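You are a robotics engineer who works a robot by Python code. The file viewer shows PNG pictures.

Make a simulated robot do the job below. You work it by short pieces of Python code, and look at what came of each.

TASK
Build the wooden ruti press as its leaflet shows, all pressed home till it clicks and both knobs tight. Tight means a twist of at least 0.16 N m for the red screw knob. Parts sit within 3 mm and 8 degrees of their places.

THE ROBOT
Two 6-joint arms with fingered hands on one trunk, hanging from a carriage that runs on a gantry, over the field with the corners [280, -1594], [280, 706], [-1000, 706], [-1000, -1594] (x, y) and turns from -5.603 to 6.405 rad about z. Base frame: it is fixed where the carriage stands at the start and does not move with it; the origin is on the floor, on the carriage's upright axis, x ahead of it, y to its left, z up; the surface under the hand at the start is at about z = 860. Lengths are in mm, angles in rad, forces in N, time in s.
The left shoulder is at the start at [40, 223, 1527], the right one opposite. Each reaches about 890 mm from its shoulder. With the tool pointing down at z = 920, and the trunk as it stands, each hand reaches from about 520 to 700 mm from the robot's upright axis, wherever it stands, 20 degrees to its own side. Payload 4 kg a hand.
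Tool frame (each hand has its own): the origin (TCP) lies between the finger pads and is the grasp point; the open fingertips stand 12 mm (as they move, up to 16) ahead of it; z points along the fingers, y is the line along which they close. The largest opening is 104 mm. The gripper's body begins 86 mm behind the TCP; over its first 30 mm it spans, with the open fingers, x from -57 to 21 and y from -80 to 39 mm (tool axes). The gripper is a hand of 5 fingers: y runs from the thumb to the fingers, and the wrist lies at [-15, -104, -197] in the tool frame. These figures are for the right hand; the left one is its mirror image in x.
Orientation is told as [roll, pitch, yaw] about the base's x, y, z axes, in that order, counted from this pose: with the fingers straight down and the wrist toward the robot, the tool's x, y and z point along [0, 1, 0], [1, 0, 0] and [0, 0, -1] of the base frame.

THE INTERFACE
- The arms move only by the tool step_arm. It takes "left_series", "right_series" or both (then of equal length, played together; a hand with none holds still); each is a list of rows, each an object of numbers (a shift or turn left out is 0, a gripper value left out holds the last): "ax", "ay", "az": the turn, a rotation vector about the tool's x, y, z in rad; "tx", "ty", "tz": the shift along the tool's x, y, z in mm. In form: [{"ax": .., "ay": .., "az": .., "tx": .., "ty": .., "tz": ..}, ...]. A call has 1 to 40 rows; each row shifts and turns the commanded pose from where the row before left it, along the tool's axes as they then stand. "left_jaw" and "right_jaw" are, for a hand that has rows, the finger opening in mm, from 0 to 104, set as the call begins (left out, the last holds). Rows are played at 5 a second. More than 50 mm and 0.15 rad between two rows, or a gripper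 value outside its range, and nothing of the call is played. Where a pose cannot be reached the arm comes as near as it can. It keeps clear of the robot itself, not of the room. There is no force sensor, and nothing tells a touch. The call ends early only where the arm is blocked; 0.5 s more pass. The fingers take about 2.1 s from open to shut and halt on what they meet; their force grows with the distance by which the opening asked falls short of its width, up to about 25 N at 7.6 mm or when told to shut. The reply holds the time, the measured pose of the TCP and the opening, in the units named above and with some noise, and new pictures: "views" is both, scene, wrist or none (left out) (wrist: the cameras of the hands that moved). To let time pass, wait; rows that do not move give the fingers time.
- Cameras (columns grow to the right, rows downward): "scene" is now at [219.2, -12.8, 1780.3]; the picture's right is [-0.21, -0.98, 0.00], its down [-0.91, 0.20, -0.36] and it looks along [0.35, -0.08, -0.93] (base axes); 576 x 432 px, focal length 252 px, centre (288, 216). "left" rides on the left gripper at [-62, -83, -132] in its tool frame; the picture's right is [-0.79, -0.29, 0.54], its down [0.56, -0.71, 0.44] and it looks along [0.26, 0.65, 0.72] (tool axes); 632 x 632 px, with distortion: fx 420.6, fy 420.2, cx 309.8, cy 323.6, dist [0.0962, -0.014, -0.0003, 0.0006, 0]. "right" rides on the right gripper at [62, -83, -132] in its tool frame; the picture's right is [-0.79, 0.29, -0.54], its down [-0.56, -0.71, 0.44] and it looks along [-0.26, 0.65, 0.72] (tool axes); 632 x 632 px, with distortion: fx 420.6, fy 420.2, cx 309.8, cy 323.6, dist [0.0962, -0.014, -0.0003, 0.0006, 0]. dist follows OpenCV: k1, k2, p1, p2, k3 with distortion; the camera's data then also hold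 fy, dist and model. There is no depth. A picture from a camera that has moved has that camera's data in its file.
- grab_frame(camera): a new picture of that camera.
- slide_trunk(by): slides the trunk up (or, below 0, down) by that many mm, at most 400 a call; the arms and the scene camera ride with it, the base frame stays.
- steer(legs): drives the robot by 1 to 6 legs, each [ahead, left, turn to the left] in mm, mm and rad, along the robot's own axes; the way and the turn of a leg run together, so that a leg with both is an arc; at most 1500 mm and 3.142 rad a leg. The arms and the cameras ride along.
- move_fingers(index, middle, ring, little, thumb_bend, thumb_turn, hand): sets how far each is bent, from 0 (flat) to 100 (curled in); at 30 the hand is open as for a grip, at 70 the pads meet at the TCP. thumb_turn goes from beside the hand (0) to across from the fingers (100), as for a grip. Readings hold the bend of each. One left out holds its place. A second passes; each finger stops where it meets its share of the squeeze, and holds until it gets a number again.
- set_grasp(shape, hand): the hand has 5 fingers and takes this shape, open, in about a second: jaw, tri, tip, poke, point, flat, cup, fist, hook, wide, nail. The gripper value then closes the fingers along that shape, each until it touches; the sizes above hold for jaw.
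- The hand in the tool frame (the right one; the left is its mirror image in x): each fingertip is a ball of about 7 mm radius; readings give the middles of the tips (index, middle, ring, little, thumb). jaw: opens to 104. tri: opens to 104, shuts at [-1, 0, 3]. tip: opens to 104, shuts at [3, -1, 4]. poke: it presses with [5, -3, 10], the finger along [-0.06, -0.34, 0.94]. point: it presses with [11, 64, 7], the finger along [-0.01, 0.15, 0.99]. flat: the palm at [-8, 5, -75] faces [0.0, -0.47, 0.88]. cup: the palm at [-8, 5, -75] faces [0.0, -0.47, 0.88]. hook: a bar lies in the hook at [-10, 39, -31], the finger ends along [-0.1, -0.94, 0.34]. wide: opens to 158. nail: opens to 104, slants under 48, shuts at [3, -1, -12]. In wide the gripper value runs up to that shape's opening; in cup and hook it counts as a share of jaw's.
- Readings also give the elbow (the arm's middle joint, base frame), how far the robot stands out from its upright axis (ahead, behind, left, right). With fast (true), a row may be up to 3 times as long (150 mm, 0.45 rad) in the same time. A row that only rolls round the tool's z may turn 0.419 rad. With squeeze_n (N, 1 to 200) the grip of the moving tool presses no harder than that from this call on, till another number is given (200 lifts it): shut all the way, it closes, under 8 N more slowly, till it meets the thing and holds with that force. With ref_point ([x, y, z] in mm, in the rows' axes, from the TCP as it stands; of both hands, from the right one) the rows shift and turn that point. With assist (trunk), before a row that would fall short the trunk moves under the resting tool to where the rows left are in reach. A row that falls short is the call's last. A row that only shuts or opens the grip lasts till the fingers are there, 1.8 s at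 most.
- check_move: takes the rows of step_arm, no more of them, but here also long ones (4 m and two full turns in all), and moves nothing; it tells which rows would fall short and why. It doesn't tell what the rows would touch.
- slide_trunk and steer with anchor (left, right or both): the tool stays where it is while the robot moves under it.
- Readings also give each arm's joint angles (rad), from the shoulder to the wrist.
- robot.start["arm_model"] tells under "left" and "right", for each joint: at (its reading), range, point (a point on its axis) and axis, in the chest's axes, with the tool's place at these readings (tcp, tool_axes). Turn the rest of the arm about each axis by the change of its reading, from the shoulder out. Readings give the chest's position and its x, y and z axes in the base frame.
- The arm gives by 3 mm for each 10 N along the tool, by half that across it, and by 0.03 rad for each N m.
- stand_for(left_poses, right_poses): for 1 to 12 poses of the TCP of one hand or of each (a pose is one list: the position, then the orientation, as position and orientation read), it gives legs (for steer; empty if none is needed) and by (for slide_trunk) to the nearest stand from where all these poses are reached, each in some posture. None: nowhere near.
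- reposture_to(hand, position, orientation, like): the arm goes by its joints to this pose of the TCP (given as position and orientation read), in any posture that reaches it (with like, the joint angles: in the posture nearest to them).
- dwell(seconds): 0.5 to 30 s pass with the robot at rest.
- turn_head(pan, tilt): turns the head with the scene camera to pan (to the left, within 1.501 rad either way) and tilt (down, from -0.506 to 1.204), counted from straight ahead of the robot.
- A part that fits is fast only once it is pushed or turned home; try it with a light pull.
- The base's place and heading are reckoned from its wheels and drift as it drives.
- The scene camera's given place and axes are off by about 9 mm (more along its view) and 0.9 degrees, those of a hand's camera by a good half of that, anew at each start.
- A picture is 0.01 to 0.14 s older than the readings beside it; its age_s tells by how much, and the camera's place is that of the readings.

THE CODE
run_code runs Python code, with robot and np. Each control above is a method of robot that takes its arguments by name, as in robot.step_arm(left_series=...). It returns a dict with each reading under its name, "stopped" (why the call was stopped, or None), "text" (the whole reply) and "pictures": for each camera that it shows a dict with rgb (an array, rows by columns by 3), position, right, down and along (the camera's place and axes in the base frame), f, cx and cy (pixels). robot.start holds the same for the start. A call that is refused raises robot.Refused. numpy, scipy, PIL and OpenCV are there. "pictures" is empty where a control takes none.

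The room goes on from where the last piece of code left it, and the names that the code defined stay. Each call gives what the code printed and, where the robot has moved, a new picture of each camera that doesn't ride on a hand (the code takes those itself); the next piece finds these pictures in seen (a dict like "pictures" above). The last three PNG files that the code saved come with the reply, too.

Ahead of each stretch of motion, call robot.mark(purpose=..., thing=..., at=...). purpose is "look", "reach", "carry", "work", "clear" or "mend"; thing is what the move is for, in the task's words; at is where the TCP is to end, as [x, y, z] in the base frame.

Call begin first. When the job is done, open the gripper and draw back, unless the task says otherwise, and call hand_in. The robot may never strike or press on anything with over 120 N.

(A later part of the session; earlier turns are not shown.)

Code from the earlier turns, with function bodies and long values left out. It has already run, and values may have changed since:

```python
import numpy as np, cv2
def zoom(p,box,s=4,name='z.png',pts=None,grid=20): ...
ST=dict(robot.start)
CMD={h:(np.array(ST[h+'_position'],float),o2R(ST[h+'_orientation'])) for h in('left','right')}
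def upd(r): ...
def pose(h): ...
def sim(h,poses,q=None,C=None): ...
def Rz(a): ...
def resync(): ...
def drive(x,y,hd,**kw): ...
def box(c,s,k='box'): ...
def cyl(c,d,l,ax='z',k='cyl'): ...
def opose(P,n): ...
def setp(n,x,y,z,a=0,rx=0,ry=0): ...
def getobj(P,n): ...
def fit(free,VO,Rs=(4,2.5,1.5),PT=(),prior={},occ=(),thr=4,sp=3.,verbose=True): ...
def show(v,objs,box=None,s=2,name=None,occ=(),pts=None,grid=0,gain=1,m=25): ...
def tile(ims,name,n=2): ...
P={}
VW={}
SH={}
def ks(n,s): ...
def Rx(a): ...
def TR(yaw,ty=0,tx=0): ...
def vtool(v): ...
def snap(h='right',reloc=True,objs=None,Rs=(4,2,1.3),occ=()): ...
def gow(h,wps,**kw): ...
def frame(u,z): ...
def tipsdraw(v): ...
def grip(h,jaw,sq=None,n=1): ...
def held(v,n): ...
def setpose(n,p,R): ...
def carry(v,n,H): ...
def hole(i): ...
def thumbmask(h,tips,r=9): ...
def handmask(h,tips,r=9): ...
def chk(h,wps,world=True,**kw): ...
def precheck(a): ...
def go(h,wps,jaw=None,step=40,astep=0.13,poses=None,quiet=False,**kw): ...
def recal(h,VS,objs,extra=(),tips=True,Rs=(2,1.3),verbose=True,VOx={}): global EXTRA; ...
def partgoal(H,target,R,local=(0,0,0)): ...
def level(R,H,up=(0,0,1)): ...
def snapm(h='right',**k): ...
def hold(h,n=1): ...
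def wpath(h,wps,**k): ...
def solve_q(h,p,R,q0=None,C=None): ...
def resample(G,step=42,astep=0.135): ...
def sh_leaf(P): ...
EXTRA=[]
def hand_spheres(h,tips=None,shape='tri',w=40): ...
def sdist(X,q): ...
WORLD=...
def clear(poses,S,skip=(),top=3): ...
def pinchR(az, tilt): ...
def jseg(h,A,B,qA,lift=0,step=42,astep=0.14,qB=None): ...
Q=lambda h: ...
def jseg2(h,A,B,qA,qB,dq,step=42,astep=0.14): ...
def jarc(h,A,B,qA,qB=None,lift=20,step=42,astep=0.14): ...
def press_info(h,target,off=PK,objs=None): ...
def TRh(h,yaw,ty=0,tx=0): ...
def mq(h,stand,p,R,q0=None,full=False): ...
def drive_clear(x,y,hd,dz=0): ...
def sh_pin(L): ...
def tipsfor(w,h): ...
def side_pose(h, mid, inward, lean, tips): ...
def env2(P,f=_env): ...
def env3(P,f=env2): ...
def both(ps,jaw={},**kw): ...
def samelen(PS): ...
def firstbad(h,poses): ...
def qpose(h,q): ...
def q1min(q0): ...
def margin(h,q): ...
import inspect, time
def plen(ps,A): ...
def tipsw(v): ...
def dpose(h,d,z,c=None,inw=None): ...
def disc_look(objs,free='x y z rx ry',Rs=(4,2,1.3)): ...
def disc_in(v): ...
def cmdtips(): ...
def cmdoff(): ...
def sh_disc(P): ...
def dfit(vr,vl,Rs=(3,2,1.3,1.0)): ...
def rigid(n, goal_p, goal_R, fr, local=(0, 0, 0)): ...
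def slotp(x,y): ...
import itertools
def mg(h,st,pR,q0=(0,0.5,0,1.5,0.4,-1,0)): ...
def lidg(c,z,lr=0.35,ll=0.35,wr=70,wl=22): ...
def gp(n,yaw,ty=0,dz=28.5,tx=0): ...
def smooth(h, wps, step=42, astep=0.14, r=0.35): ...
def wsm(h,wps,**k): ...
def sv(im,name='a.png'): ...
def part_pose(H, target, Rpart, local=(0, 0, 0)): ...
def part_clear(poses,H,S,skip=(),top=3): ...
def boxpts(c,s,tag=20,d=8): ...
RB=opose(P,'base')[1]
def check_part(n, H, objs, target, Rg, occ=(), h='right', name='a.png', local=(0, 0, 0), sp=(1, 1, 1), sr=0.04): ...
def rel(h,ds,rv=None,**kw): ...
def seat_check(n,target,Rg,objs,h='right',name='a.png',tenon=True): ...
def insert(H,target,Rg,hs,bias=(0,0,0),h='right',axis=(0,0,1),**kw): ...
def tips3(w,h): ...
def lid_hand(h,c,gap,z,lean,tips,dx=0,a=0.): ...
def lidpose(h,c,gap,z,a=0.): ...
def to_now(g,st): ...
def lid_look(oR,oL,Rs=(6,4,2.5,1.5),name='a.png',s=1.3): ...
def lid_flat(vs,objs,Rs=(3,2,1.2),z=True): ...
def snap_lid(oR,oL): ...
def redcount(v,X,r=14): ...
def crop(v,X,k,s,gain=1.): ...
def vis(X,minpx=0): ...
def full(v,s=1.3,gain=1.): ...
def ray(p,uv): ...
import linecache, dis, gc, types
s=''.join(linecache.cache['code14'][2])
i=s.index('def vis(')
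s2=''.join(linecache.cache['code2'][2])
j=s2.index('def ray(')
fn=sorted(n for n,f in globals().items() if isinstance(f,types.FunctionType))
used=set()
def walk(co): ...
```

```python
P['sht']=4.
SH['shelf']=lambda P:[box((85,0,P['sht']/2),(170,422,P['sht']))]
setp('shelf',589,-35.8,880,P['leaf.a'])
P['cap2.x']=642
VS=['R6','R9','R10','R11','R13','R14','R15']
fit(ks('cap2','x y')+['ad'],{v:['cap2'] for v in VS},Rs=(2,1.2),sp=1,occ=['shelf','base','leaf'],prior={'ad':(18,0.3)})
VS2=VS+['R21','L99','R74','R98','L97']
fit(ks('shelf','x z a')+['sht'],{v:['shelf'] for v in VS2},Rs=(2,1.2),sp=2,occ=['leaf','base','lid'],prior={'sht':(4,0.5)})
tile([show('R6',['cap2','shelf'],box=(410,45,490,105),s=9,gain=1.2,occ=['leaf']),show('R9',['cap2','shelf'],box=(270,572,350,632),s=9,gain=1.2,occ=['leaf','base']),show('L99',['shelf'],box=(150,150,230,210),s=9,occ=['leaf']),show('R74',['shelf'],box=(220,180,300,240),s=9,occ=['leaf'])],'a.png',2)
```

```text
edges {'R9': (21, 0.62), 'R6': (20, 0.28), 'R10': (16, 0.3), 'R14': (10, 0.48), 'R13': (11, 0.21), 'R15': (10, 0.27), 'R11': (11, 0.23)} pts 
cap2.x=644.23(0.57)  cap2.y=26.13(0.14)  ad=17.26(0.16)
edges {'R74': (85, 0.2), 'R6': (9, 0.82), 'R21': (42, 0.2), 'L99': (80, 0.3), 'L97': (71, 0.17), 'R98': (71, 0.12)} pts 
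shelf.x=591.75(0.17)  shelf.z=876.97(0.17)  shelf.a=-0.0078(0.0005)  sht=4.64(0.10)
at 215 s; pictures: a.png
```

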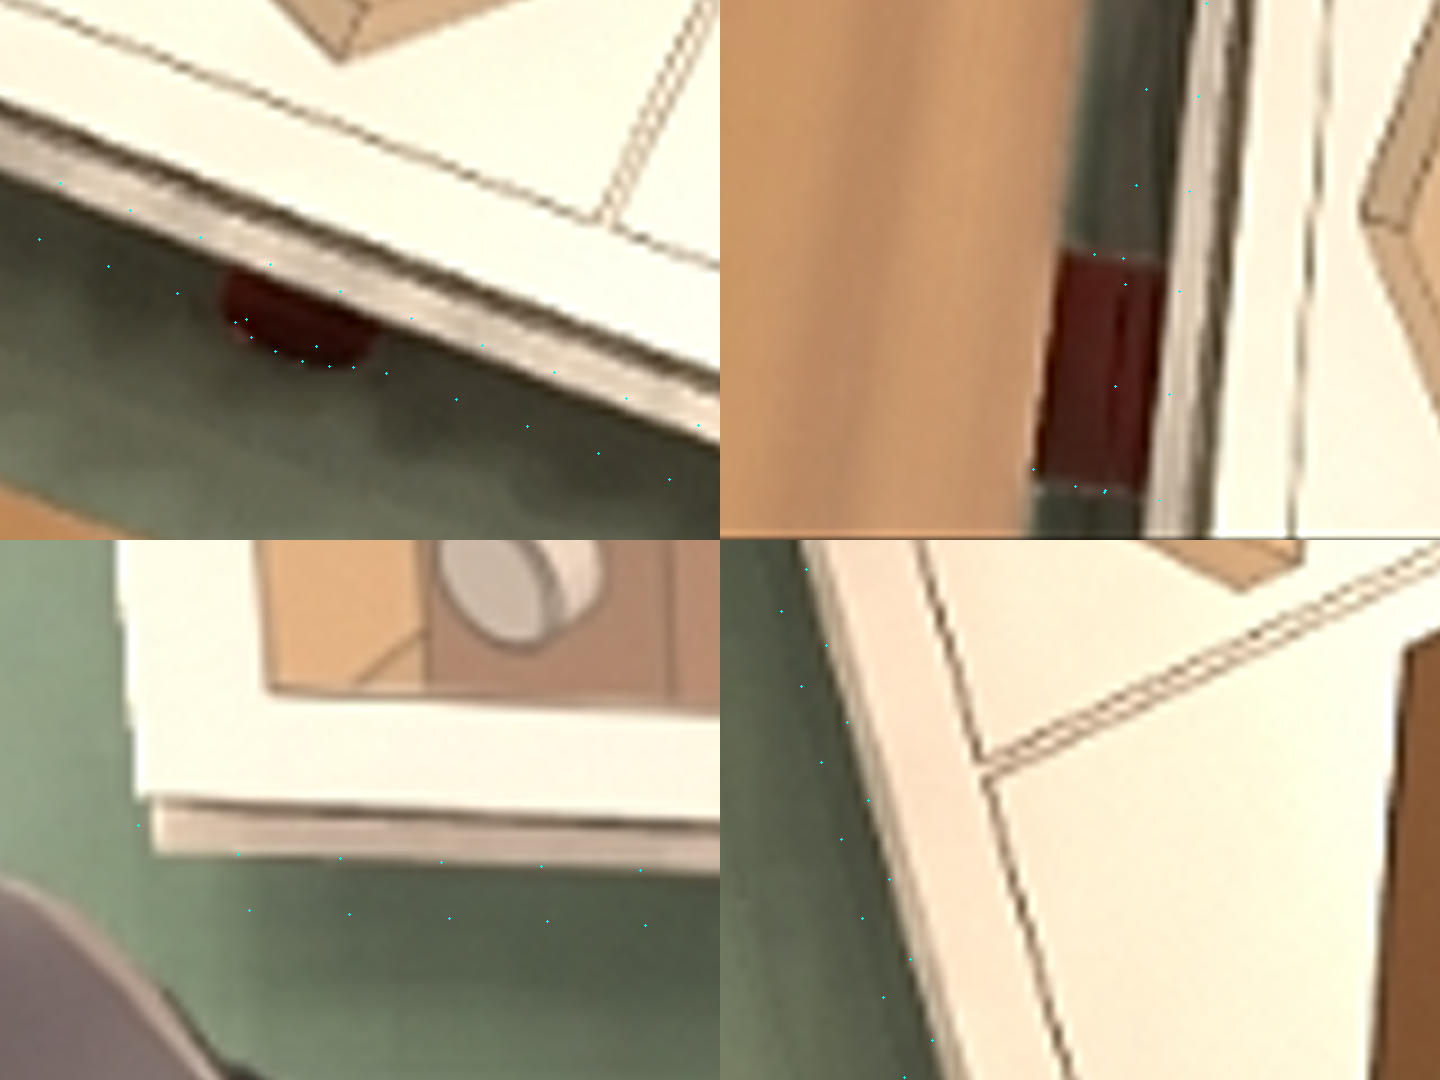

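```python
setp('shelf',590.5,-35.8,880.2,P['leaf.a']); P['ad']=18.
def env4(P,f_=env3):
    o=f_(P); o[12]=box((675,-36,882.6),(170,422,5)); o[9]=box((349,-250,877),(24,9,18))
    o+=[box((349,-333,877),(24,9,18)),box((349,-403,877),(24,9,18)),box((349,-447,877),(24,9,18)),box((505,163,874),(130,8,12)),box((505,263,874),(130,8,12)),cyl((341,364,874),62,12)]
    return o
SH['env']=env4
setp('cap1',500,-530,860)
for n_ in('pinL','pinS','cap1','cap2'):
    if n_ not in WORLD: WORLD.append(n_)
GC=np.array([1.5,-1.3,3.8])   # head centre in the left tool
def pinhand(g,al,tilt=0,roll=0,sg=-1):
    # grip point g, pin pointing at angle al from -y toward +x, tip down by tilt; roll>0 leans the hand toward the fingers' side
    u=np.array([np.sin(al)*np.cos(tilt),-np.cos(al)*np.cos(tilt),-np.sin(tilt)]); x=sg*u
    z=np.array([0,0,-1.]); z=z-x*(z@x); z/=np.linalg.norm(z); R=np.c_[x,np.cross(z,x),z]@Rx(roll)
    return np.array(g,float)-R@(GC*[-sg,1,1]),R
D=np.radians
HP=slotp(0,115)+[0,0,20]
KEY={'pick':pinhand((349,-220,885.5),0),'pickup':pinhand((349,-220,945),0),'A':pinhand((545,125,880),D(12),0.11),'B':pinhand((545,125,880),D(62),0.11),'C':pinhand((561,93,875),D(58),0.07),'Dn':pinhand((553,80,875),D(5),0.07),
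     'I0':pinhand((235,HP[1],HP[2]),D(90),0,0.3),'I1':pinhand((335,HP[1],HP[2]),D(90),0,0.3),'I2':pinhand((345,HP[1],HP[2]),D(90),0,0.3)}
TL=tips3(17,'right')*[-1,1,1]
for k_,g in KEY.items(): print(k_,g[0].round(),g[1][:,2].round(2),clear(g,hand_spheres('left',TL),skip=['pinL','cap2']))
```

```text
pick [ 350. -222.  889.] [ 0.  0. -1.] [(9.6, 'env2', 10, 0), (28.6, 'base', 11, 0), (48.4, 'lid', 3, 0)]
pickup [ 350. -222.  949.] [ 0.  0. -1.] [(53.6, 'env9', 10, 0), (60.8, 'base', 11, 0), (84.4, 'lever', 10, 0)]
A [547. 123. 884.] [-0.02  0.11 -0.99] [(3.2, 'env3', 10, 0), (3.6, 'base', 14, 0), (8.7, 'leaf', 0, 0)]
B [547. 125. 884.] [-0.1   0.05 -0.99] [(3.2, 'env3', 10, 0), (13.3, 'base', 14, 0), (14.6, 'leaf', 0, 0)]
C [563.  93. 879.] [-0.06  0.04 -1.  ] [(-2.3, 'leaf', 0, 0), (-1.3, 'env12', 10, 0), (24.7, 'base', 4, 0)]
Dn [554.  78. 879.] [-0.01  0.07 -1.  ] [(0.3, 'leaf', 0, 0), (1.1, 'env12', 0, 0), (3.1, 'base', 14, 0)]
I0 [236.  84. 911.] [-0.   -0.3  -0.96] [(16.9, 'knob1', 10, 0), (34.6, 'env0', 10, 0), (57.4, 'knob2', 0, 0)]
I1 [336.  84. 911.] [-0.   -0.3  -0.96] [(4.3, 'lid', 14, 0), (7.3, 'base', 10, 0), (14.7, 'cheek2', 10, 0)]
I2 [346.  84. 911.] [-0.   -0.3  -0.96] [(4.4, 'lid', 14, 0), (4.9, 'cheek2', 10, 0), (7.3, 'base', 10, 0)]
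at 215 s; pictures: none, as the robot has not moved
```

```python
def pinch_pose(h,c,u,z):
    # pinch centre at c, pinch line (thumb->index) u, fingers along z
    m=np.array([1,1,1] if h=='right' else [-1,1,1]); T=tipsfor(16,h); R=frame(u,z)@frame(T[0]-T[4],[0,0,1]).T
    return np.array(c,float)-R@((T[0]+T[4])/2),R
def cappick(h,c,az,tilt):
    u=np.array([np.cos(az),np.sin(az),0]); x=np.array([-np.sin(az),np.cos(az),0])*(1 if h=='right' else -1)
    return pinch_pose(h,c,u,x*np.sin(tilt)+np.array([0,0,-1.])*np.cos(tilt))
def capplace(h,c,psi,tilt):
    # same grip, the cap's closed end now toward +x; psi turns the hand about the pin
    p,R=cappick(h,(0,0,0),0,tilt); M=Rx(psi)@np.c_[[0,1,0],[0,0,1],[1,0,0]]; return np.array(c)+M@p,M@R
S_=hand_spheres('right',tipsfor(24,'right')); S2_=hand_spheres('right',tipsfor(18,'right'))
for yc in(-30,):
  for tilt in(-1.0,-0.8,-0.6,-0.4,0,0.4,0.6,0.8):
    o=[(clear(cappick('right',(552,yc,870.5),az,tilt),S_,skip=['cap2'],top=1)[0][0],round(az,2)) for az in np.arange(-np.pi,np.pi,np.pi/12)]
    print(yc,tilt,[x for x in o if x[0]>0.5])
for tilt in(-1.57,-1.3,-1.0,-0.8,-0.6,-0.4,0.4,0.6,0.8,1.0,1.3):
    o=[(clear(capplace('right',(486,HP[1],HP[2]),psi,tilt),S2_,skip=['cap2'],top=1)[0][0],round(psi,2)) for psi in np.arange(-np.pi,np.pi,np.pi/12)]
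    print('place7',tilt,[x for x in o if x[0]>0.5])
```

```text
-30 -1.0 []
-30 -0.8 []
-30 -0.6 [(1.8, np.float64(-1.31))]
-30 -0.4 [(1.9, np.float64(-0.79)), (1.8, np.float64(1.57)), (1.9, np.float64(1.83)), (1.9, np.float64(2.09))]
-30 0 [(0.6, np.float64(-0.52)), (0.6, np.float64(1.05)), (1.8, np.float64(1.83)), (2.3, np.float64(2.09)), (2.3, np.float64(2.36)), (2.1, np.float64(2.62))]
-30 0.4 []
-30 0.6 []
-30 0.8 []
place7 -1.57 [(1.0, np.float64(-0.79)), (1.5, np.float64(-0.52)), (0.7, np.float64(-0.26))]
place7 -1.3 [(1.0, np.float64(-0.79)), (3.4, np.float64(-0.52)), (2.1, np.float64(-0.26))]
place7 -1.0 [(1.0, np.float64(-0.79)), (3.4, np.float64(-0.52)), (1.8, np.float64(-0.26))]
place7 -0.8 [(3.5, np.float64(-0.52)), (1.0, np.float64(-0.26))]
place7 -0.6 [(0.6, np.float64(-0.52))]
place7 -0.4 []
place7 0.4 []
place7 0.6 []
place7 0.8 []
place7 1.0 []
place7 1.3 [(3.6, np.float64(2.62)), (3.8, np.float64(2.88))]
at 215 s; pictures: none, as the robot has not moved
```

```python
import copy
Psave=dict(P)
setpose('post1',slotp(22,-115),RB); setpose('post2',slotp(-22,-115),RB); setpose('lever',slotp(0,-115)+[0,0,64],RB)
HS=slotp(0,-115)+[0,0,64]
for tilt in(-1.3,-0.8,-0.6,-0.4,-0.2,0):
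    o=[(clear(capplace('right',(462,HS[1],HS[2]),psi,tilt),S2_,skip=['cap2'],top=1)[0][0],round(float(psi),2)) for psi in np.arange(-np.pi,np.pi,np.pi/12)]
    print('place11',tilt,[x for x in o if x[0]>0.5])
P.update(Psave)
VA=['R20','R21','S2','S86','S93','S49','S63']
fit(ks('cap1','x y'),{v:['cap1'] for v in VA},Rs=(4,3,2,1.2),sp=1.5,occ=['lever','post2','trayR'])
tile([show(v,['cap1'],'auto',500,m=14,gain=1.2,occ=['lever','post2','trayR']) for v in VA[:6]],'a.png',3)
```

```text
place11 -1.3 [(3.0, -1.05), (3.0, -0.79), (3.0, -0.52), (2.9, -0.26), (3.0, 0.0), (3.0, 0.26), (3.0, 0.52), (3.0, 0.79), (2.9, 1.05)]
place11 -0.8 [(3.0, -1.05), (3.0, -0.79), (3.0, -0.52), (3.1, -0.26), (3.1, 0.0), (3.1, 0.26), (3.0, 0.52), (3.0, 0.79), (2.4, 1.05)]
place11 -0.6 [(3.1, -1.05), (3.1, -0.79), (3.1, -0.52), (3.1, -0.26), (3.1, 0.0), (3.1, 0.26), (3.1, 0.52), (3.1, 0.79)]
place11 -0.4 [(3.1, -1.83), (2.8, -1.57), (3.1, -0.79), (3.1, -0.52), (3.1, -0.26), (2.7, 0.0)]
place11 -0.2 [(1.9, -1.83), (3.2, -1.57), (3.1, -1.31), (2.4, -0.79)]
place11 0 [(3.2, -1.83), (3.2, -1.57), (3.2, -1.31)]
edges {'S2': (11, 0.51), 'R20': (15, 0.24), 'S49': (12, 0.58), 'S63': (12, 0.6), 'S93': (12, 0.73), 'S86': (8, 0.35), 'R21': (9, 0.2)} pts 
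cap1.x=497.17(0.22)  cap1.y=-529.34(0.72)
at 215 s; pictures: a.png
```

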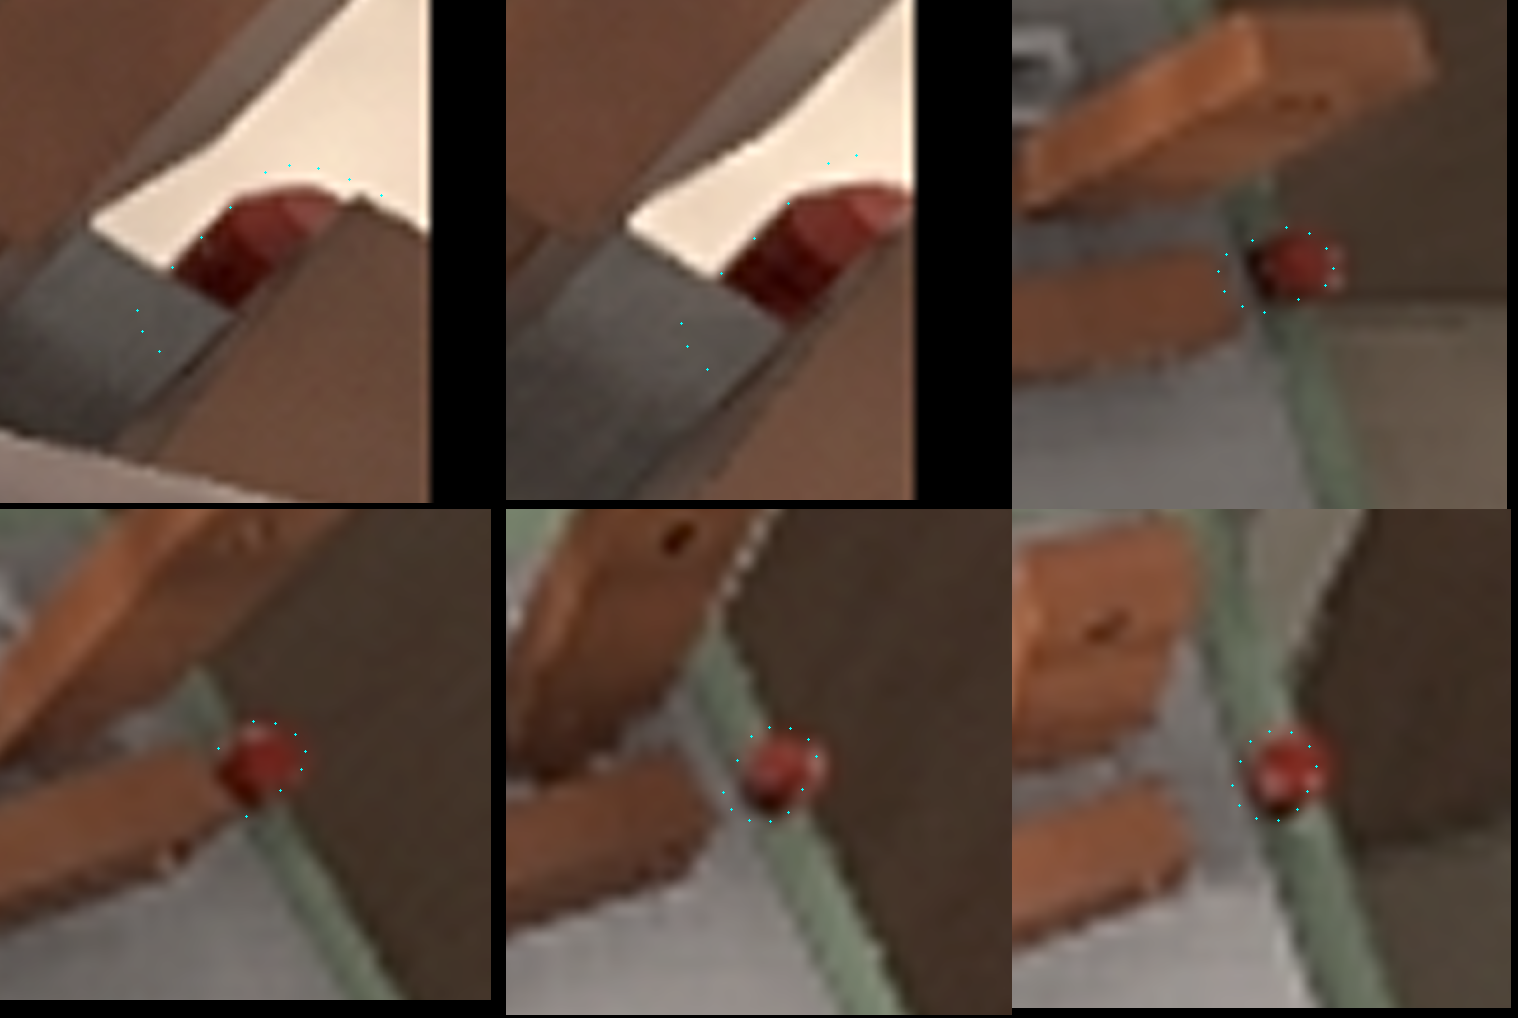

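```python
KEY['C']=pinhand((560,93,876),D(58),0.08,-0.2); KEY['Dn']=pinhand((552,84,888),D(8),0.18,0)
q0L=np.array([0,0.5,0,1.5,0.4,-1,0])
def mgq(h,st,g,q0=q0L):
    q=solve_q(h,g[0],g[1],q0,(np.array([st[0],st[1],st[3]]),Rz(st[2])))
    return (-1.,0.) if q is None else (round(float(margin(h,q)),2),round(float(q[5]),2))
out=[]
t_=time.time()
for st in itertools.product((-140,-70,0),(-560,-460,-360),(-0.1,0.2,0.5),(1380,)):
    ms=[]
    for k_ in('pick','B','I0','I2','A','C','Dn'):
        ms.append(mgq('left',st,KEY[k_]))
    out.append((min(min(m[0],abs(m[1])-0.2) for m in ms),st,ms))
out.sort(key=lambda b:-b[0]); print(time.time()-t_)
for o in out[:10]: print(o)
out.sort(key=lambda b:-min(min(m[0],abs(m[1])-0.2) for m in b[2][1:]))
for o in out[:5]: print(o)
```

```text
24.05001735687256
(-0.2, (0, -460, 0.2, 1380), [(-0.2, -1.19), (0.41, -0.91), (0.39, -1.61), (0.3, -1.7), (0.6, -0.84), (0.4, -0.82), (0.51, -0.91)])
(-1.0, (-140, -560, -0.1, 1380), [(0.56, -1.09), (-1.0, 0.0), (0.75, -1.21), (0.6, -1.41), (-1.0, 0.0), (-1.0, 0.0), (-1.0, 0.0)])
(-1.0, (-140, -560, 0.2, 1380), [(0.14, -1.18), (-1.0, 0.0), (0.49, -1.51), (0.27, -1.14), (-1.0, 0.0), (-1.0, 0.0), (-1.0, 0.0)])
(-1.0, (-140, -560, 0.5, 1380), [(-0.13, -1.1), (-1.0, 0.0), (0.47, -1.31), (-1.0, 0.0), (-1.0, 0.0), (-1.0, 0.0), (-1.0, 0.0)])
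(-1.0, (-140, -460, -0.1, 1380), [(0.2, -1.18), (-1.0, 0.0), (0.58, -1.42), (0.4, -1.61), (-1.0, 0.0), (-1.0, 0.0), (-1.0, 0.0)])
(-1.0, (-140, -460, 0.2, 1380), [(-0.14, -1.14), (-1.0, 0.0), (0.32, -1.68), (0.5, -1.5), (-1.0, 0.0), (-1.0, 0.0), (-1.0, 0.0)])
(-1.0, (-140, -460, 0.5, 1380), [(-1.0, 0.0), (-1.0, 0.0), (0.24, -1.52), (-1.0, 0.0), (-1.0, 0.0), (-1.0, 0.0), (-1.0, 0.0)])
(-1.0, (-140, -360, -0.1, 1380), [(-0.13, -1.12), (-1.0, 0.0), (0.25, -1.75), (0.24, -1.77), (0.57, -0.73), (-1.0, 0.0), (0.62, -0.8)])
(-1.0, (-140, -360, 0.2, 1380), [(-1.0, 0.0), (-1.0, 0.0), (0.23, -1.78), (0.3, -1.63), (-1.0, 0.0), (-1.0, 0.0), (-1.0, 0.0)])
(-1.0, (-140, -360, 0.5, 1380), [(-1.0, 0.0), (-1.0, 0.0), (-0.01, -1.59), (0.08, -1.39), (-1.0, 0.0), (-1.0, 0.0), (-1.0, 0.0)])
(-0.2, (0, -460, 0.2, 1380), [(-0.2, -1.19), (0.41, -0.91), (0.39, -1.61), (0.3, -1.7), (0.6, -0.84), (0.4, -0.82), (0.51, -0.91)])
(-1.0, (-70, -360, -0.1, 1380), [(-1.0, 0.0), (0.58, -1.18), (0.33, -1.56), (0.22, -1.79), (0.66, -0.92), (0.46, -1.05), (0.58, -0.98)])
(-1.0, (0, -360, 0.2, 1380), [(-1.0, 0.0), (0.31, -1.13), (0.2, -1.81), (0.2, -1.8), (0.39, -0.97), (0.19, -0.97), (0.29, -1.0)])
(-1.0, (-140, -560, -0.1, 1380), [(0.56, -1.09), (-1.0, 0.0), (0.75, -1.21), (0.6, -1.41), (-1.0, 0.0), (-1.0, 0.0), (-1.0, 0.0)])
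(-1.0, (-140, -560, 0.2, 1380), [(0.14, -1.18), (-1.0, 0.0), (0.49, -1.51), (0.27, -1.14), (-1.0, 0.0), (-1.0, 0.0), (-1.0, 0.0)])
at 215 s; pictures: none, as the robot has not moved
```

```python
out=[]
for st in itertools.product((-30,30,80),(-620,-540),(-0.35,-0.15,0.05),(1380,1330)):
    ms=[]
    for k_ in('pick','C','B','I0','I2'):
        ms.append(mgq('left',st,KEY[k_]))
        if ms[-1][0]<0: break
    out.append((min(m[0] for m in ms),len(ms),st,ms))
out.sort(key=lambda b:(-b[1],-b[0]))
for o in out[:10]: print(o)
```

```text
(-1.0, 4, (-30, -540, -0.35, 1380), [(0.19, -0.73), (0.94, -0.87), (0.74, -0.93), (-1.0, 0.0)])
(-1.0, 4, (-30, -540, -0.15, 1380), [(0.36, -0.97), (0.71, -0.8), (0.34, -0.81), (-1.0, 0.0)])
(-1.0, 4, (-30, -540, -0.15, 1330), [(0.22, -1.06), (0.83, -0.98), (0.71, -1.06), (-1.0, 0.0)])
(-1.0, 4, (30, -540, -0.35, 1380), [(0.01, -0.67), (0.79, -0.92), (0.85, -0.94), (-1.0, 0.0)])
(-1.0, 4, (30, -540, -0.15, 1380), [(0.28, -0.86), (0.83, -0.93), (0.9, -1.04), (-1.0, 0.0)])
(-1.0, 4, (30, -540, -0.15, 1330), [(0.14, -0.92), (0.92, -1.07), (0.83, -1.18), (-1.0, 0.0)])
(-1.0, 4, (30, -540, 0.05, 1380), [(0.31, -1.08), (0.63, -0.84), (0.61, -0.93), (-1.0, 0.0)])
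(-1.0, 4, (30, -540, 0.05, 1330), [(0.17, -1.24), (0.66, -1.0), (0.78, -1.12), (-1.0, 0.0)])
(-1.0, 4, (80, -620, 0.05, 1380), [(0.34, -0.72), (0.76, -0.72), (0.4, -0.76), (-1.0, 0.0)])
(-1.0, 4, (80, -540, -0.15, 1380), [(0.21, -0.74), (0.91, -0.98), (0.93, -1.07), (-1.0, 0.0)])
at 215 s; pictures: none, as the robot has not moved
```

```python
for st in((-30,-540,0.05,1380),(-30,-540,0.0,1380),(-50,-520,0.0,1350),(-30,-540,0.1,1350),(0,-560,0.15,1350)):
    print(st,[mgq('left',st,KEY[k_]) for k_ in('pick','pickup','A','B','C','Dn')])
    for roll in(0.3,0.1):
        print('   ',roll,[mgq('left',st,pinhand((x,HP[1],HP[2]),D(90),0,roll),np.array([-0.3,1.0,0,1.5,-0.5,-1.2,-1.2])) for x in(235,290,345)])
print(mq('left',(-140,-560,-0.1,1380),*KEY['I0'],full=True),mq('left',(0,-460,0.2,1380),*KEY['I0'],full=True))
```

```text
(-30, -540, 0.05, 1380) [(0.33, -1.16), (0.28, -1.35), (-1.0, 0.0), (-1.0, 0.0), (0.2, -0.58), (0.61, -0.75)]
    0.3 [(-1.0, 0.0), (0.59, -1.41), (0.49, -1.52)]
    0.1 [(0.58, -1.32), (0.53, -1.48), (0.49, -1.52)]
(-30, -540, 0.0, 1380) [(0.41, -1.12), (0.25, -1.3), (-1.0, 0.0), (-1.0, 0.0), (0.4, -0.67), (0.72, -0.78)]
    0.3 [(-1.0, 0.0), (0.73, -1.27), (0.54, -1.47)]
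    0.1 [(-1.0, 0.0), (0.59, -1.41), (0.51, -1.5)]
(-50, -520, 0.0, 1350) [(0.32, -1.26), (0.22, -1.46), (0.47, -0.76), (-1.0, 0.0), (0.53, -0.79), (0.81, -0.87)]
    0.3 [(-1.0, 0.0), (0.64, -1.37), (0.42, -1.59)]
    0.1 [(-1.0, 0.0), (0.47, -1.54), (0.39, -1.62)]
(-30, -540, 0.1, 1350) [(0.27, -1.29), (0.24, -1.49), (-1.0, 0.0), (-1.0, 0.0), (0.37, -0.69), (0.67, -0.84)]
    0.3 [(-1.0, 0.0), (0.47, -1.54), (0.39, -1.62)]
    0.1 [(0.58, -1.43), (0.42, -1.58), (0.41, -1.6)]
(0, -560, 0.15, 1350) [(0.32, -1.28), (0.21, -1.47), (-1.0, 0.0), (-1.0, 0.0), (0.47, -0.71), (0.71, -0.86)]
    0.3 [(-1.0, 0.0), (0.5, -1.51), (0.41, -1.6)]
    0.1 [(0.62, -1.36), (0.47, -1.54), (0.43, -1.57)]
[-0.4, 1.17, 0.0, 1.54, 0.81, -1.21, 1.78] [-0.28, 0.73, 0.0, 1.97, 0.35, -1.61, 1.62]
at 215 s; pictures: none, as the robot has not moved
```

```python
st8=(-120,-530,0.,1380); st9=(-70,-390,-0.03,1380)
print([mgq('left',st8,KEY[k_]) for k_ in('pick','pickup')],[mgq('left',st9,KEY[k_]) for k_ in('A','B','C','Dn','I0','I1','I2')])
resync()
gl=pinhand((349,-220,972),0); gl0=to_now(gl,st8); gr0=to_now((np.array([370,-860,1010.]),TR(0.1)),st8)
pl=smooth('left',[(CMD['left'][0]+[0,12,30],None),(CMD['left'][0]+[-20,45,62],TR(0.1,0.0)@np.eye(3) if False else CMD['left'][1]),gl0],step=36)
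pr=smooth('right',[(CMD['right'][0]+[0,-8,40],None),(CMD['right'][0]+[-30,-40,80],None),gr0],step=36)
for h,ps in(('left',pl),('right',pr)): print(h,len(ps),sim(h,ps),clear(ps,hand_spheres(h,ST[h+'_fingertips'])),[p.round().tolist() for p,_ in ps[:4]],ps[-1][0].round())
```

```text
[(0.31, -1.17), (0.34, -1.36)] [(0.66, -0.88), (0.55, -1.05), (0.47, -0.95), (0.58, -0.93), (0.4, -1.61), (0.24, -1.77), (0.24, -1.77)]
left 10 {'margin': np.float64(0.22), 'err': np.float64(0.0), 'jump': np.float64(0.17), 'q': array([ 0.03,  0.16,  0.  ,  2.07,  0.13, -1.45,  0.08])} [(26.6, 'cheek2', 14, 0), (27.7, 'cheek1', 10, 0), (28.8, 'lid', 14, 0)] [[420.0, 129.0, 941.0], [407.0, 151.0, 963.0], [383.0, 174.0, 972.0], [355.0, 196.0, 973.0]] [192. 326. 976.]
right 9 {'margin': np.float64(0.15), 'err': np.float64(0.0), 'jump': np.float64(0.17), 'q': array([ 0.11,  0.33,  0.  ,  2.06,  0.34, -1.5 ,  0.07])} [(24.2, 'lid', 14, 0), (44.4, 'base', 11, 0), (48.3, 'disc', 10, 0)] [[412.0, -144.0, 946.0], [399.0, -161.0, 973.0], [377.0, -181.0, 991.0], [350.0, -203.0, 995.0]] [ 213. -312. 1010.]
at 215 s; pictures: none, as the robot has not moved
```

```python
robot.mark(purpose='clear',thing='lid',at=[192,326,976])
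pl=[(CMD['left'][0]+[0,4,9],CMD['left'][1])]+pl; pr=[(CMD['right'][0]+[0,-3,10],CMD['right'][1])]+pr
both(samelen({'left':pl,'right':pr}))
robot.mark(purpose='reach',thing='long pin',at=[350,-222,889])
upd(robot.set_grasp(shape='tri',hand='left'))
print(drive_clear(*st8[:3]))
drive(*st8[:3]); CUR='st8'
for k in ks(CUR,'x y a'): P.setdefault(k,0.)
def stand_fit(objs):
    v=snap('scene'); fit(ks(CUR,'x y a'),{v:objs},Rs=(4,2,1.3),prior={CUR+'.x':(0,5),CUR+'.y':(0,5),CUR+'.a':(0,0.01)}); return v
vs=stand_fit(['knob1','knob2','lid','base','lever','trayR','post1','post2'])
vl=snap('left',objs=['base','trayR','lever','sock1','sock2','sock3','sock4','post1','post2'],Rs=(8,4,2,1.3))
show(vl,['base','trayR','lever','sock1','sock2','sock3','sock4','post1','post2','pinL','pinS','cap1'],s=1.5,name='a.png'); print(ST['left_fingertips'],ST['left_gripper_width'])
```

```text
left pos [189.5 326.9 976.1] ori [ 0.006 -0.001  0.006] d [-2.2  0.7  0.3] da [ 0.006 -0.001  0.004] w 14.6 t 217.9 chest [-277.4, 19.6, 1379.9]
right pos [ 214.5 -312.2 1009.5] ori [ 0.003 -0.001  0.1  ] d [ 1.8  0.  -0.5] da [ 0.003 -0.001 -0.002] w 37.3 t 217.9 chest [-277.4, 19.6, 1379.9]
{'left': ([(33.3, 'lid', 11, 19), (57.6, 'cheek2', 11, 13)], array([ 348., -221.,  976.])), 'right': ([(81.9, 'block', 11, 7), (109.9, 'env8', 11, 7)], array([ 372., -860., 1009.]))}
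None [-123.0, -524.7, -0.003] [-121.1, -522.1, 1379.6]
edges {'S106': (505, 0.29)} pts 
st8.x=-2.59(0.30)  st8.y=0.82(0.22)  st8.a=0.0008(0.0010)
 reloc n=923 med=0.21 [ 1.3  -1.7  -1.25] [-0.001  -0.0032 -0.0008]
L107 tool [ 349.34 -218.02  976.22] true-cmd [-0.06 -0.52 -0.68] [ 0.0009 -0.0016 -0.0014] tips [[-11.9, 55.8, 4.0], [9.7, 58.5, 3.9], [-0.4, -59.2, 2.2]]
[[-11.9, 55.8, 4.0], [9.7, 58.5, 3.9], [25.9, -6.8, -55.6], [42.2, -9.7, -61.4], [-0.4, -59.2, 2.2]] 96.9
at 224 s; pictures: scene, a.png
```

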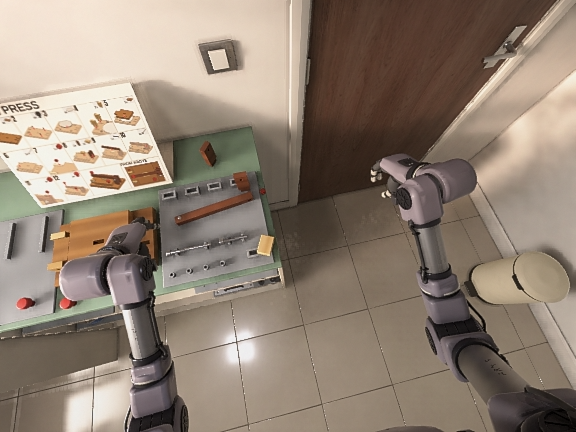

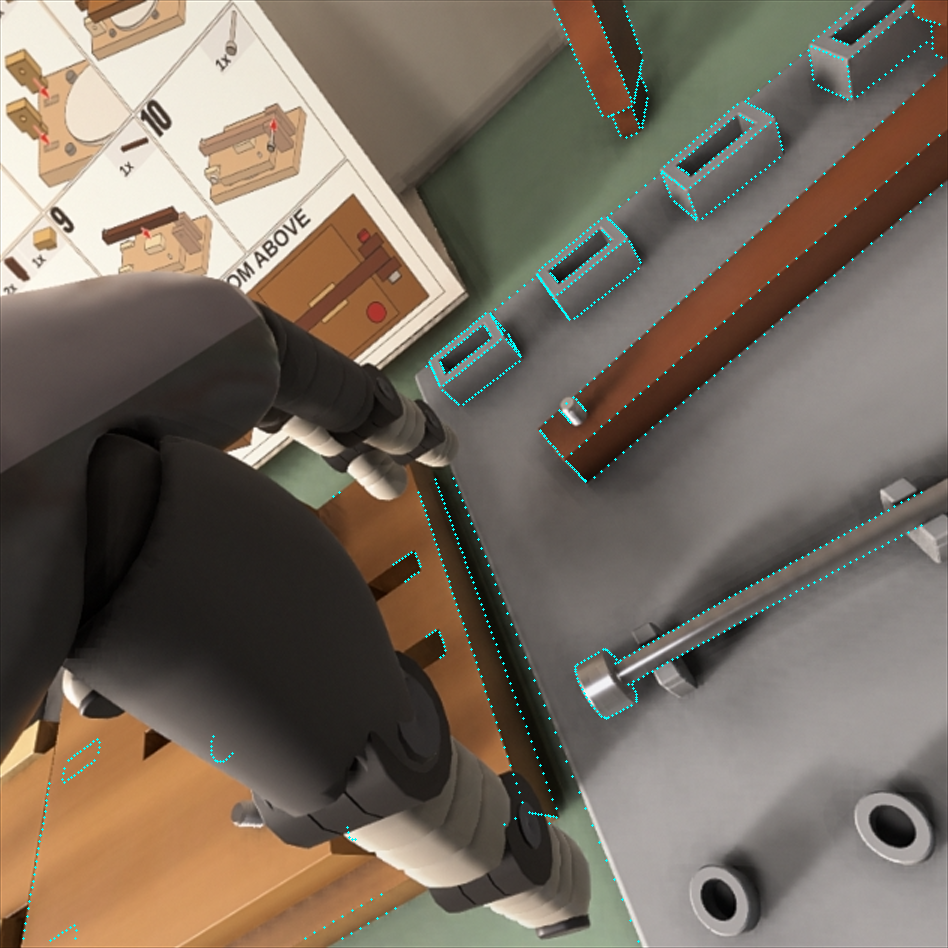

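```python
KP=['base','trayR','lever','sock1','sock2','sock3','sock4','post1','post2']
fit(ks('pinL','x y'),{vl:['pinL']},Rs=(2,1.2),sp=1.5)
hc=opose(P,'pinL')[0]+[0,6,0]
gow('left',[(*pinhand(hc+[0,0,22],0),11)],jaw=32)
vl=snap('left',objs=KP); fit(ks('pinL','x y'),{vl:['pinL']},Rs=(2,1.2),sp=1.5)
show(vl,KP+['pinL','pinS'],s=1.5,name='a.png'); print(ST['left_fingertips'],tipsdraw(vl))
```

```text
edges {'L107': (178, 0.15)} pts 
pinL.x=349.02(0.04)  pinL.y=-225.68(0.08)
left pos [ 350.2 -220.6  910.9] ori [ 0.002 -0.001  0.001] d [-0.2  0.1 -1.1] da [ 0.003 -0.003 -0.   ] w 35.1 t 228.1 chest [-121.1, -522.3, 1379.6]
 reloc n=614 med=0.26 [ 0.61 -1.53  0.26] [-0.0016 -0.0012 -0.0011]
L108 tool [ 350.8  -221.19  911.7 ] true-cmd [ 0.42 -0.53 -0.26] [ 0.0028 -0.0044 -0.0031] tips [[-8.1, 24.2, 3.3], [9.9, 23.5, 3.1], [-0.1, -22.6, 2.3]]
edges {'L108': (176, 0.28)} pts 
pinL.x=348.96(0.04)  pinL.y=-225.44(0.07)
[[-8.1, 24.2, 3.3], [9.9, 23.5, 3.1], [26.4, -6.5, -55.6], [42.2, -9.7, -61.4], [-0.1, -22.6, 2.3]] [[305.79316396 348.4359404 ]
 [273.1485447  372.69293045]
 [324.73291725 460.55171752]]
at 228 s; pictures: scene, a.png
```

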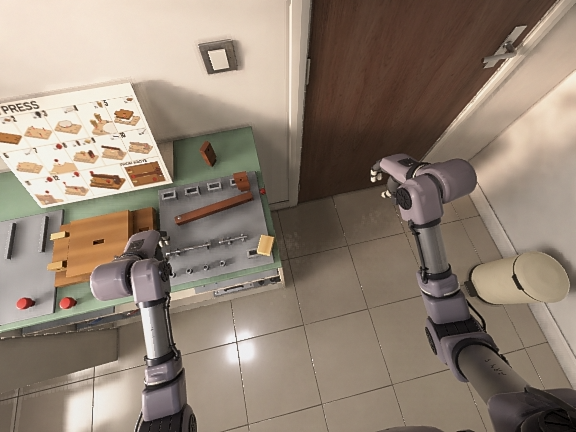

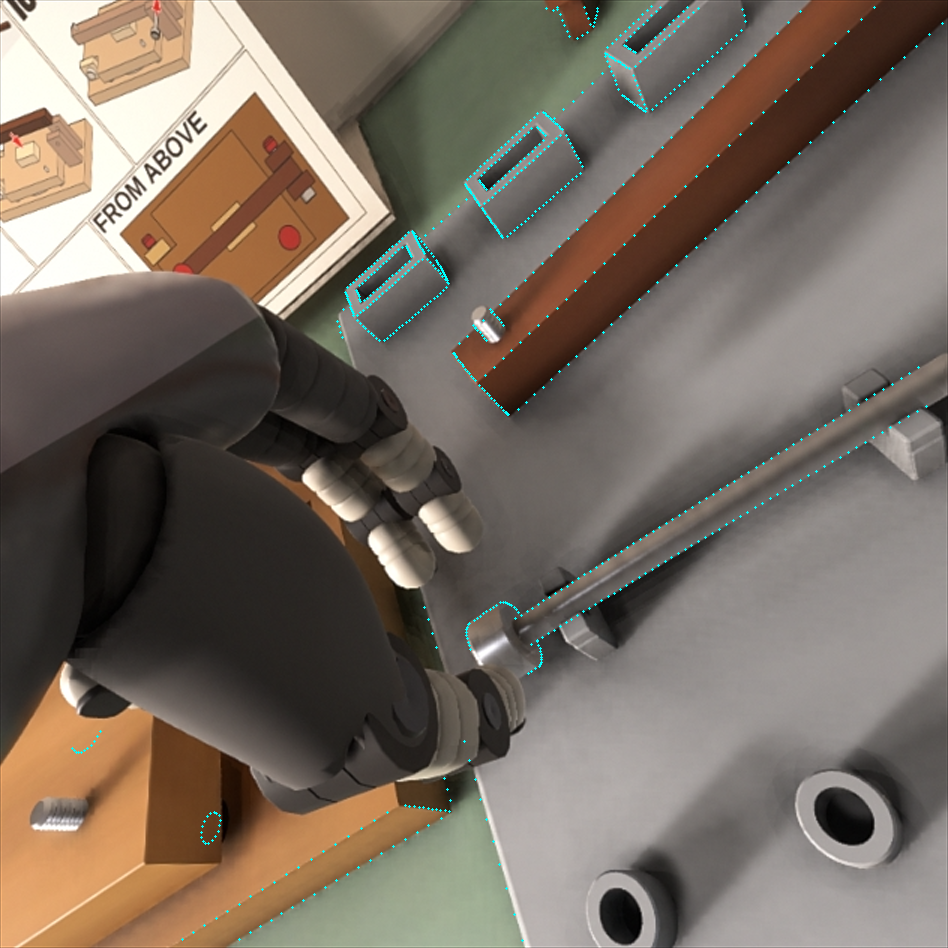

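```python
GC=np.array([1.7,-1.0,3.4]); hc=opose(P,'pinL')[0]+[0,6,0]
gow('left',[(*pinhand(hc+[0,0,-0.4],0),7)])
grip('left',0,25)
v0=snap('left',objs=KP); H=held(v0,'pinL'); print(H[0].round(2),H[1][:,2].round(3))
robot.mark(purpose='carry',thing='long pin',at=[547,123,884])
rel('left',[(0,0,z) for z in(3,9,18,28)])
def pin_fit(n,H,objs,h='left',sp=(1.5,1.5,1.5),sr=0.15,Rs=(14,9,5,2.5,1.3),name='a.png',occ=(),s=1.4):
    p,R=pose(h); setpose(n,p+R@H[0],R@H[1])
    v=snap(h,objs=objs,occ=[n,*occ],Rs=(6,3,2,1.3)); carry(v,n,H); pt,Rt=vtool(v); m0=VW[v]['mask']; VW[v]['mask']=thumbmask(h,VW[v]['tips'])
    global EXTRA
    def g_(Q_):
        p,R=opose(Q_,n); return np.r_[(Rt.T@(p-pt)-H[0])/sp,(Rt.T@R[:,2]-H[1][:,2])/sr]
    EXTRA=[g_]
    try: fit(ks(n,'x y z rx ry'),{v:[n]},Rs=Rs,sp=1.5,occ=occ,verbose=False)
    finally: EXTRA=[]
    H2=held(v,n); p,R=opose(P,n); L_=P['iL' if n=='pinL' else 'iS']
    print('in hand',H2[0].round(2),'axis',H2[1][:,2].round(3),'| head',p.round(1),'tip',(p-R[:,2]*L_).round(1),'dir',(-R[:,2]).round(3))
    im=show(v,objs+[n],s=s,occ=occ); VW[v]['mask']=m0; sv(im,name); return v,H2
v,H=pin_fit('pinL',H,KP)
```

```text
left pos [ 349.5 -220.9  888.6] ori [-0.002  0.006 -0.001] d [-0.  -0.3 -0.1] da [ 0.001  0.002 -0.004] w 31.9 t 229.3 chest [-121.3, -522.3, 1379.6]
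grip None 13.2 [[-6.4, 9.3, 3.4], [9.2, 13.1, 4.0], [-0.5, -14.5, 2.1]] t 230.6
 reloc n=512 med=0.23 [ 1.23 -0.61  0.63] [-0.0015 -0.0007 -0.0017]
L109 tool [ 348.63 -220.78  889.14] true-cmd [-0.91 -0.17  0.4 ] [ 0.0017  0.002  -0.0051] tips [[-6.4, 9.3, 3.4], [9.2, 13.1, 4.0], [-0.5, -14.5, 2.1]]
[-4.65  0.36  3.66] [ 1.    -0.002 -0.001]
left pos [ 350.2 -220.9  917.9] ori [ 0.001  0.004 -0.001] d [ 0.7 -0.3  1.2] da [ 0.004 -0.    -0.004] w 10.2 t 231.9 chest [-121.1, -522.3, 1379.6]
 reloc n=646 med=0.26 [ 0.57 -1.26  0.12] [-0.0014 -0.0019 -0.0023]
L110 tool [ 350.02 -220.18  917.19] true-cmd [0.48 0.43 0.45] [ 0.0026 -0.0017 -0.0046] tips [[-6.1, 8.7, 3.9], [9.2, 13.1, 4.0], [-0.2, -12.7, 0.9]]
in hand [-4.92  0.11  2.91] axis [ 0.998 -0.013 -0.055] | head [ 350.1 -225.1  914.3] tip [ 351.5 -342.1  907.8] dir [ 0.012 -0.998 -0.055]
at 232 s; pictures: scene, a.png
```

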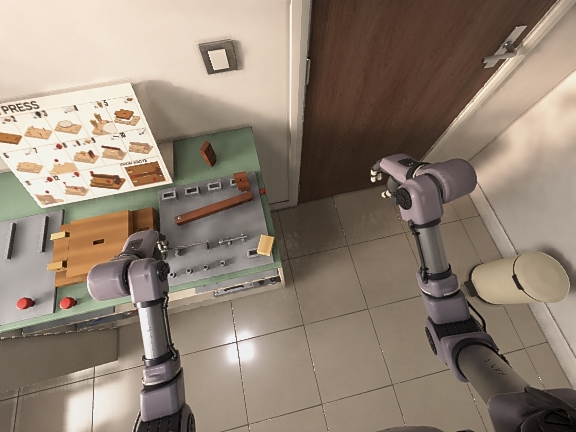

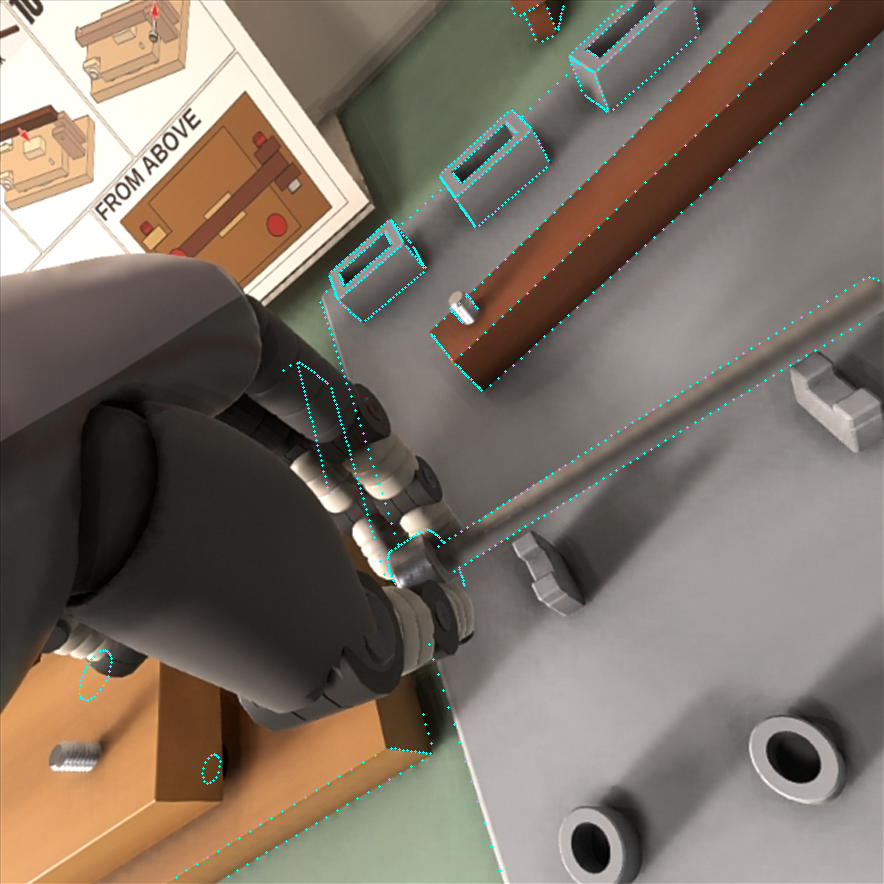

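```python
tile([zoom(VW[w]['pic'],(240,330,380,480),s=5.5,grid=20,pts=tipsdraw(w)) for w in('L109','L110')],'a.png',2)
print(ST['left_bend'])
```

```text
[69.0, 66.0, 100.0, 100.0, 64.0, 100.0]
at 232 s; pictures: z.png, a.png
```

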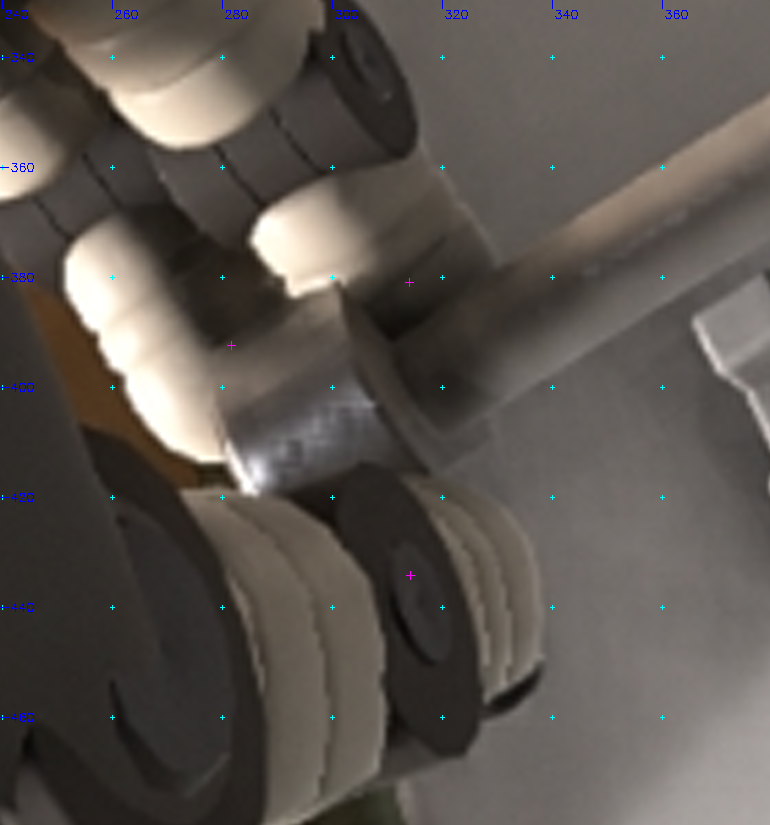

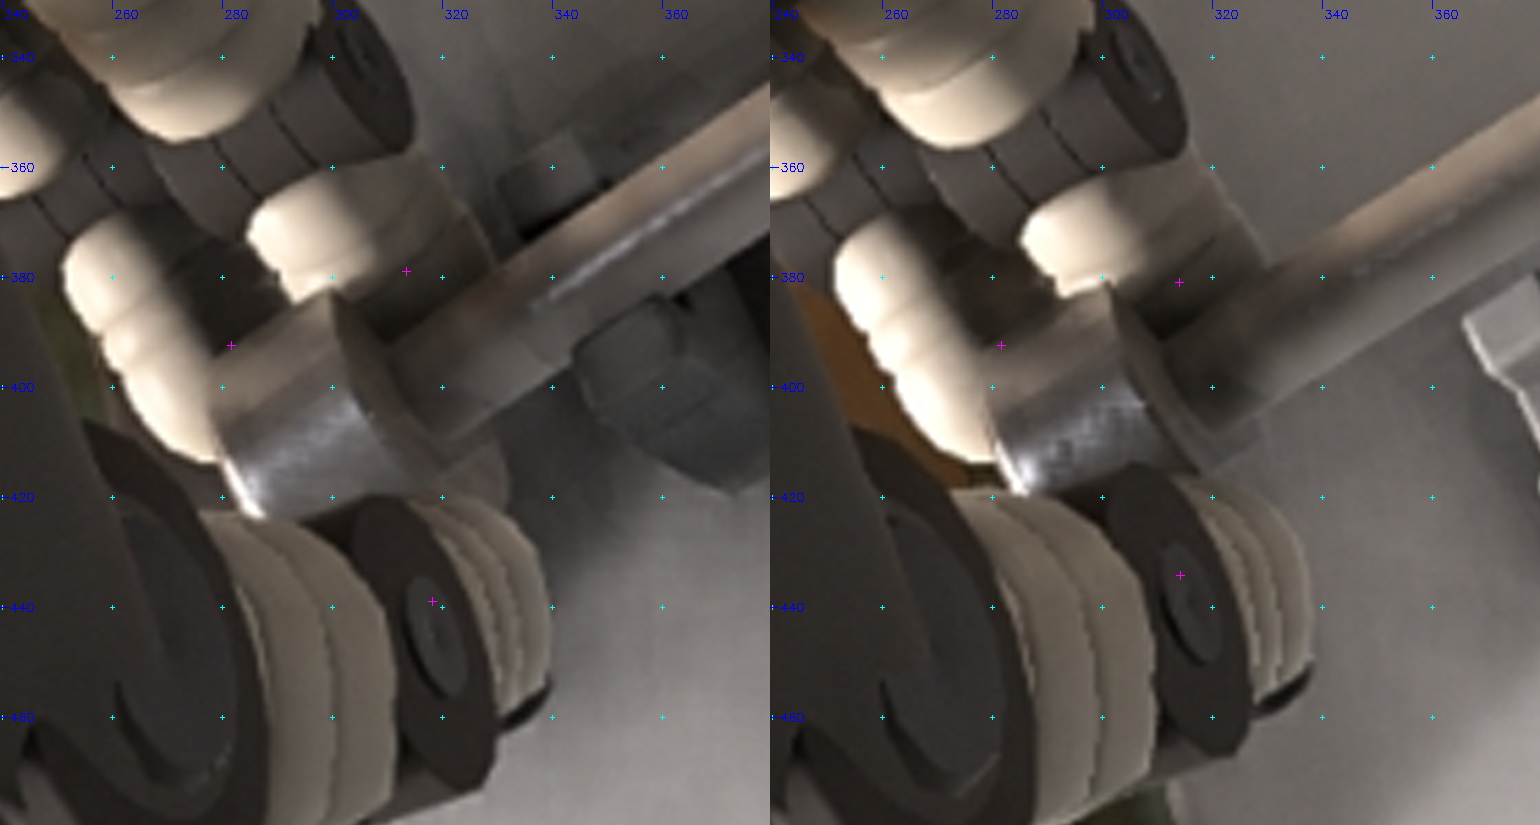

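```python
rel('left',[(3,0,15),(12,3,35),(25,8,52),(35,12,58)])
print(drive_clear(*st9[:3]))
drive(*st9[:3]); CUR='st9'
for k in ks(CUR,'x y a'): P.setdefault(k,0.)
vs=stand_fit(['knob1','knob2','lid','base','lever','trayR','post1','post2'])
KP2=['base','lid','trayR','lever','sock1','sock2','sock3','post1','leaf']
v,H=pin_fit('pinL',H,KP2); print(ST['left_fingertips'])
```

```text
left pos [ 384.6 -209.3  974.6] ori [-0.001  0.008  0.001] d [ 0.1 -0.7 -0.1] da [ 0.002  0.004 -0.002] w 10.0 t 233.2 chest [-121.2, -522.3, 1379.6]
{'left': ([(43.9, 'lid', 11, 16), (45.0, 'pinL', 14, 0)], array([446., -88., 975.])), 'right': ([(227.1, 'cap1', 10, 24), (228.3, 'env0', 10, 24)], array([ 413., -733., 1010.]))}
None [-71.4, -389.2, -0.027] [-67.3, -387.1, 1379.2]
edges {'S111': (553, 0.28)} pts 
st9.x=-1.55(0.26)  st9.y=0.83(0.22)  st9.a=-0.0008(0.0009)
 reloc n=647 med=0.30 [ 0.33 -1.22 -1.13] [ 0.0006 -0.0023 -0.0015]
L112 tool [445.83 -88.16 975.12] true-cmd [ 1.63 -0.66  0.32] [-0.0015 -0.0016 -0.0023] tips [[-6.1, 8.7, 3.9], [10.6, 11.9, 4.1], [-0.2, -12.7, 0.9]]
in hand [-4.51  0.74  3.81] axis [ 0.999 -0.003 -0.04 ] | head [446.4 -92.7 971.3] tip [ 443.4 -209.8  966.6] dir [-0.026 -0.999 -0.04 ]
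[[-6.1, 8.7, 3.9], [10.6, 11.9, 4.1], [26.6, -5.0, -65.8], [42.7, -6.7, -71.1], [-0.2, -12.7, 0.9]]
at 235 s; pictures: scene, a.png
```

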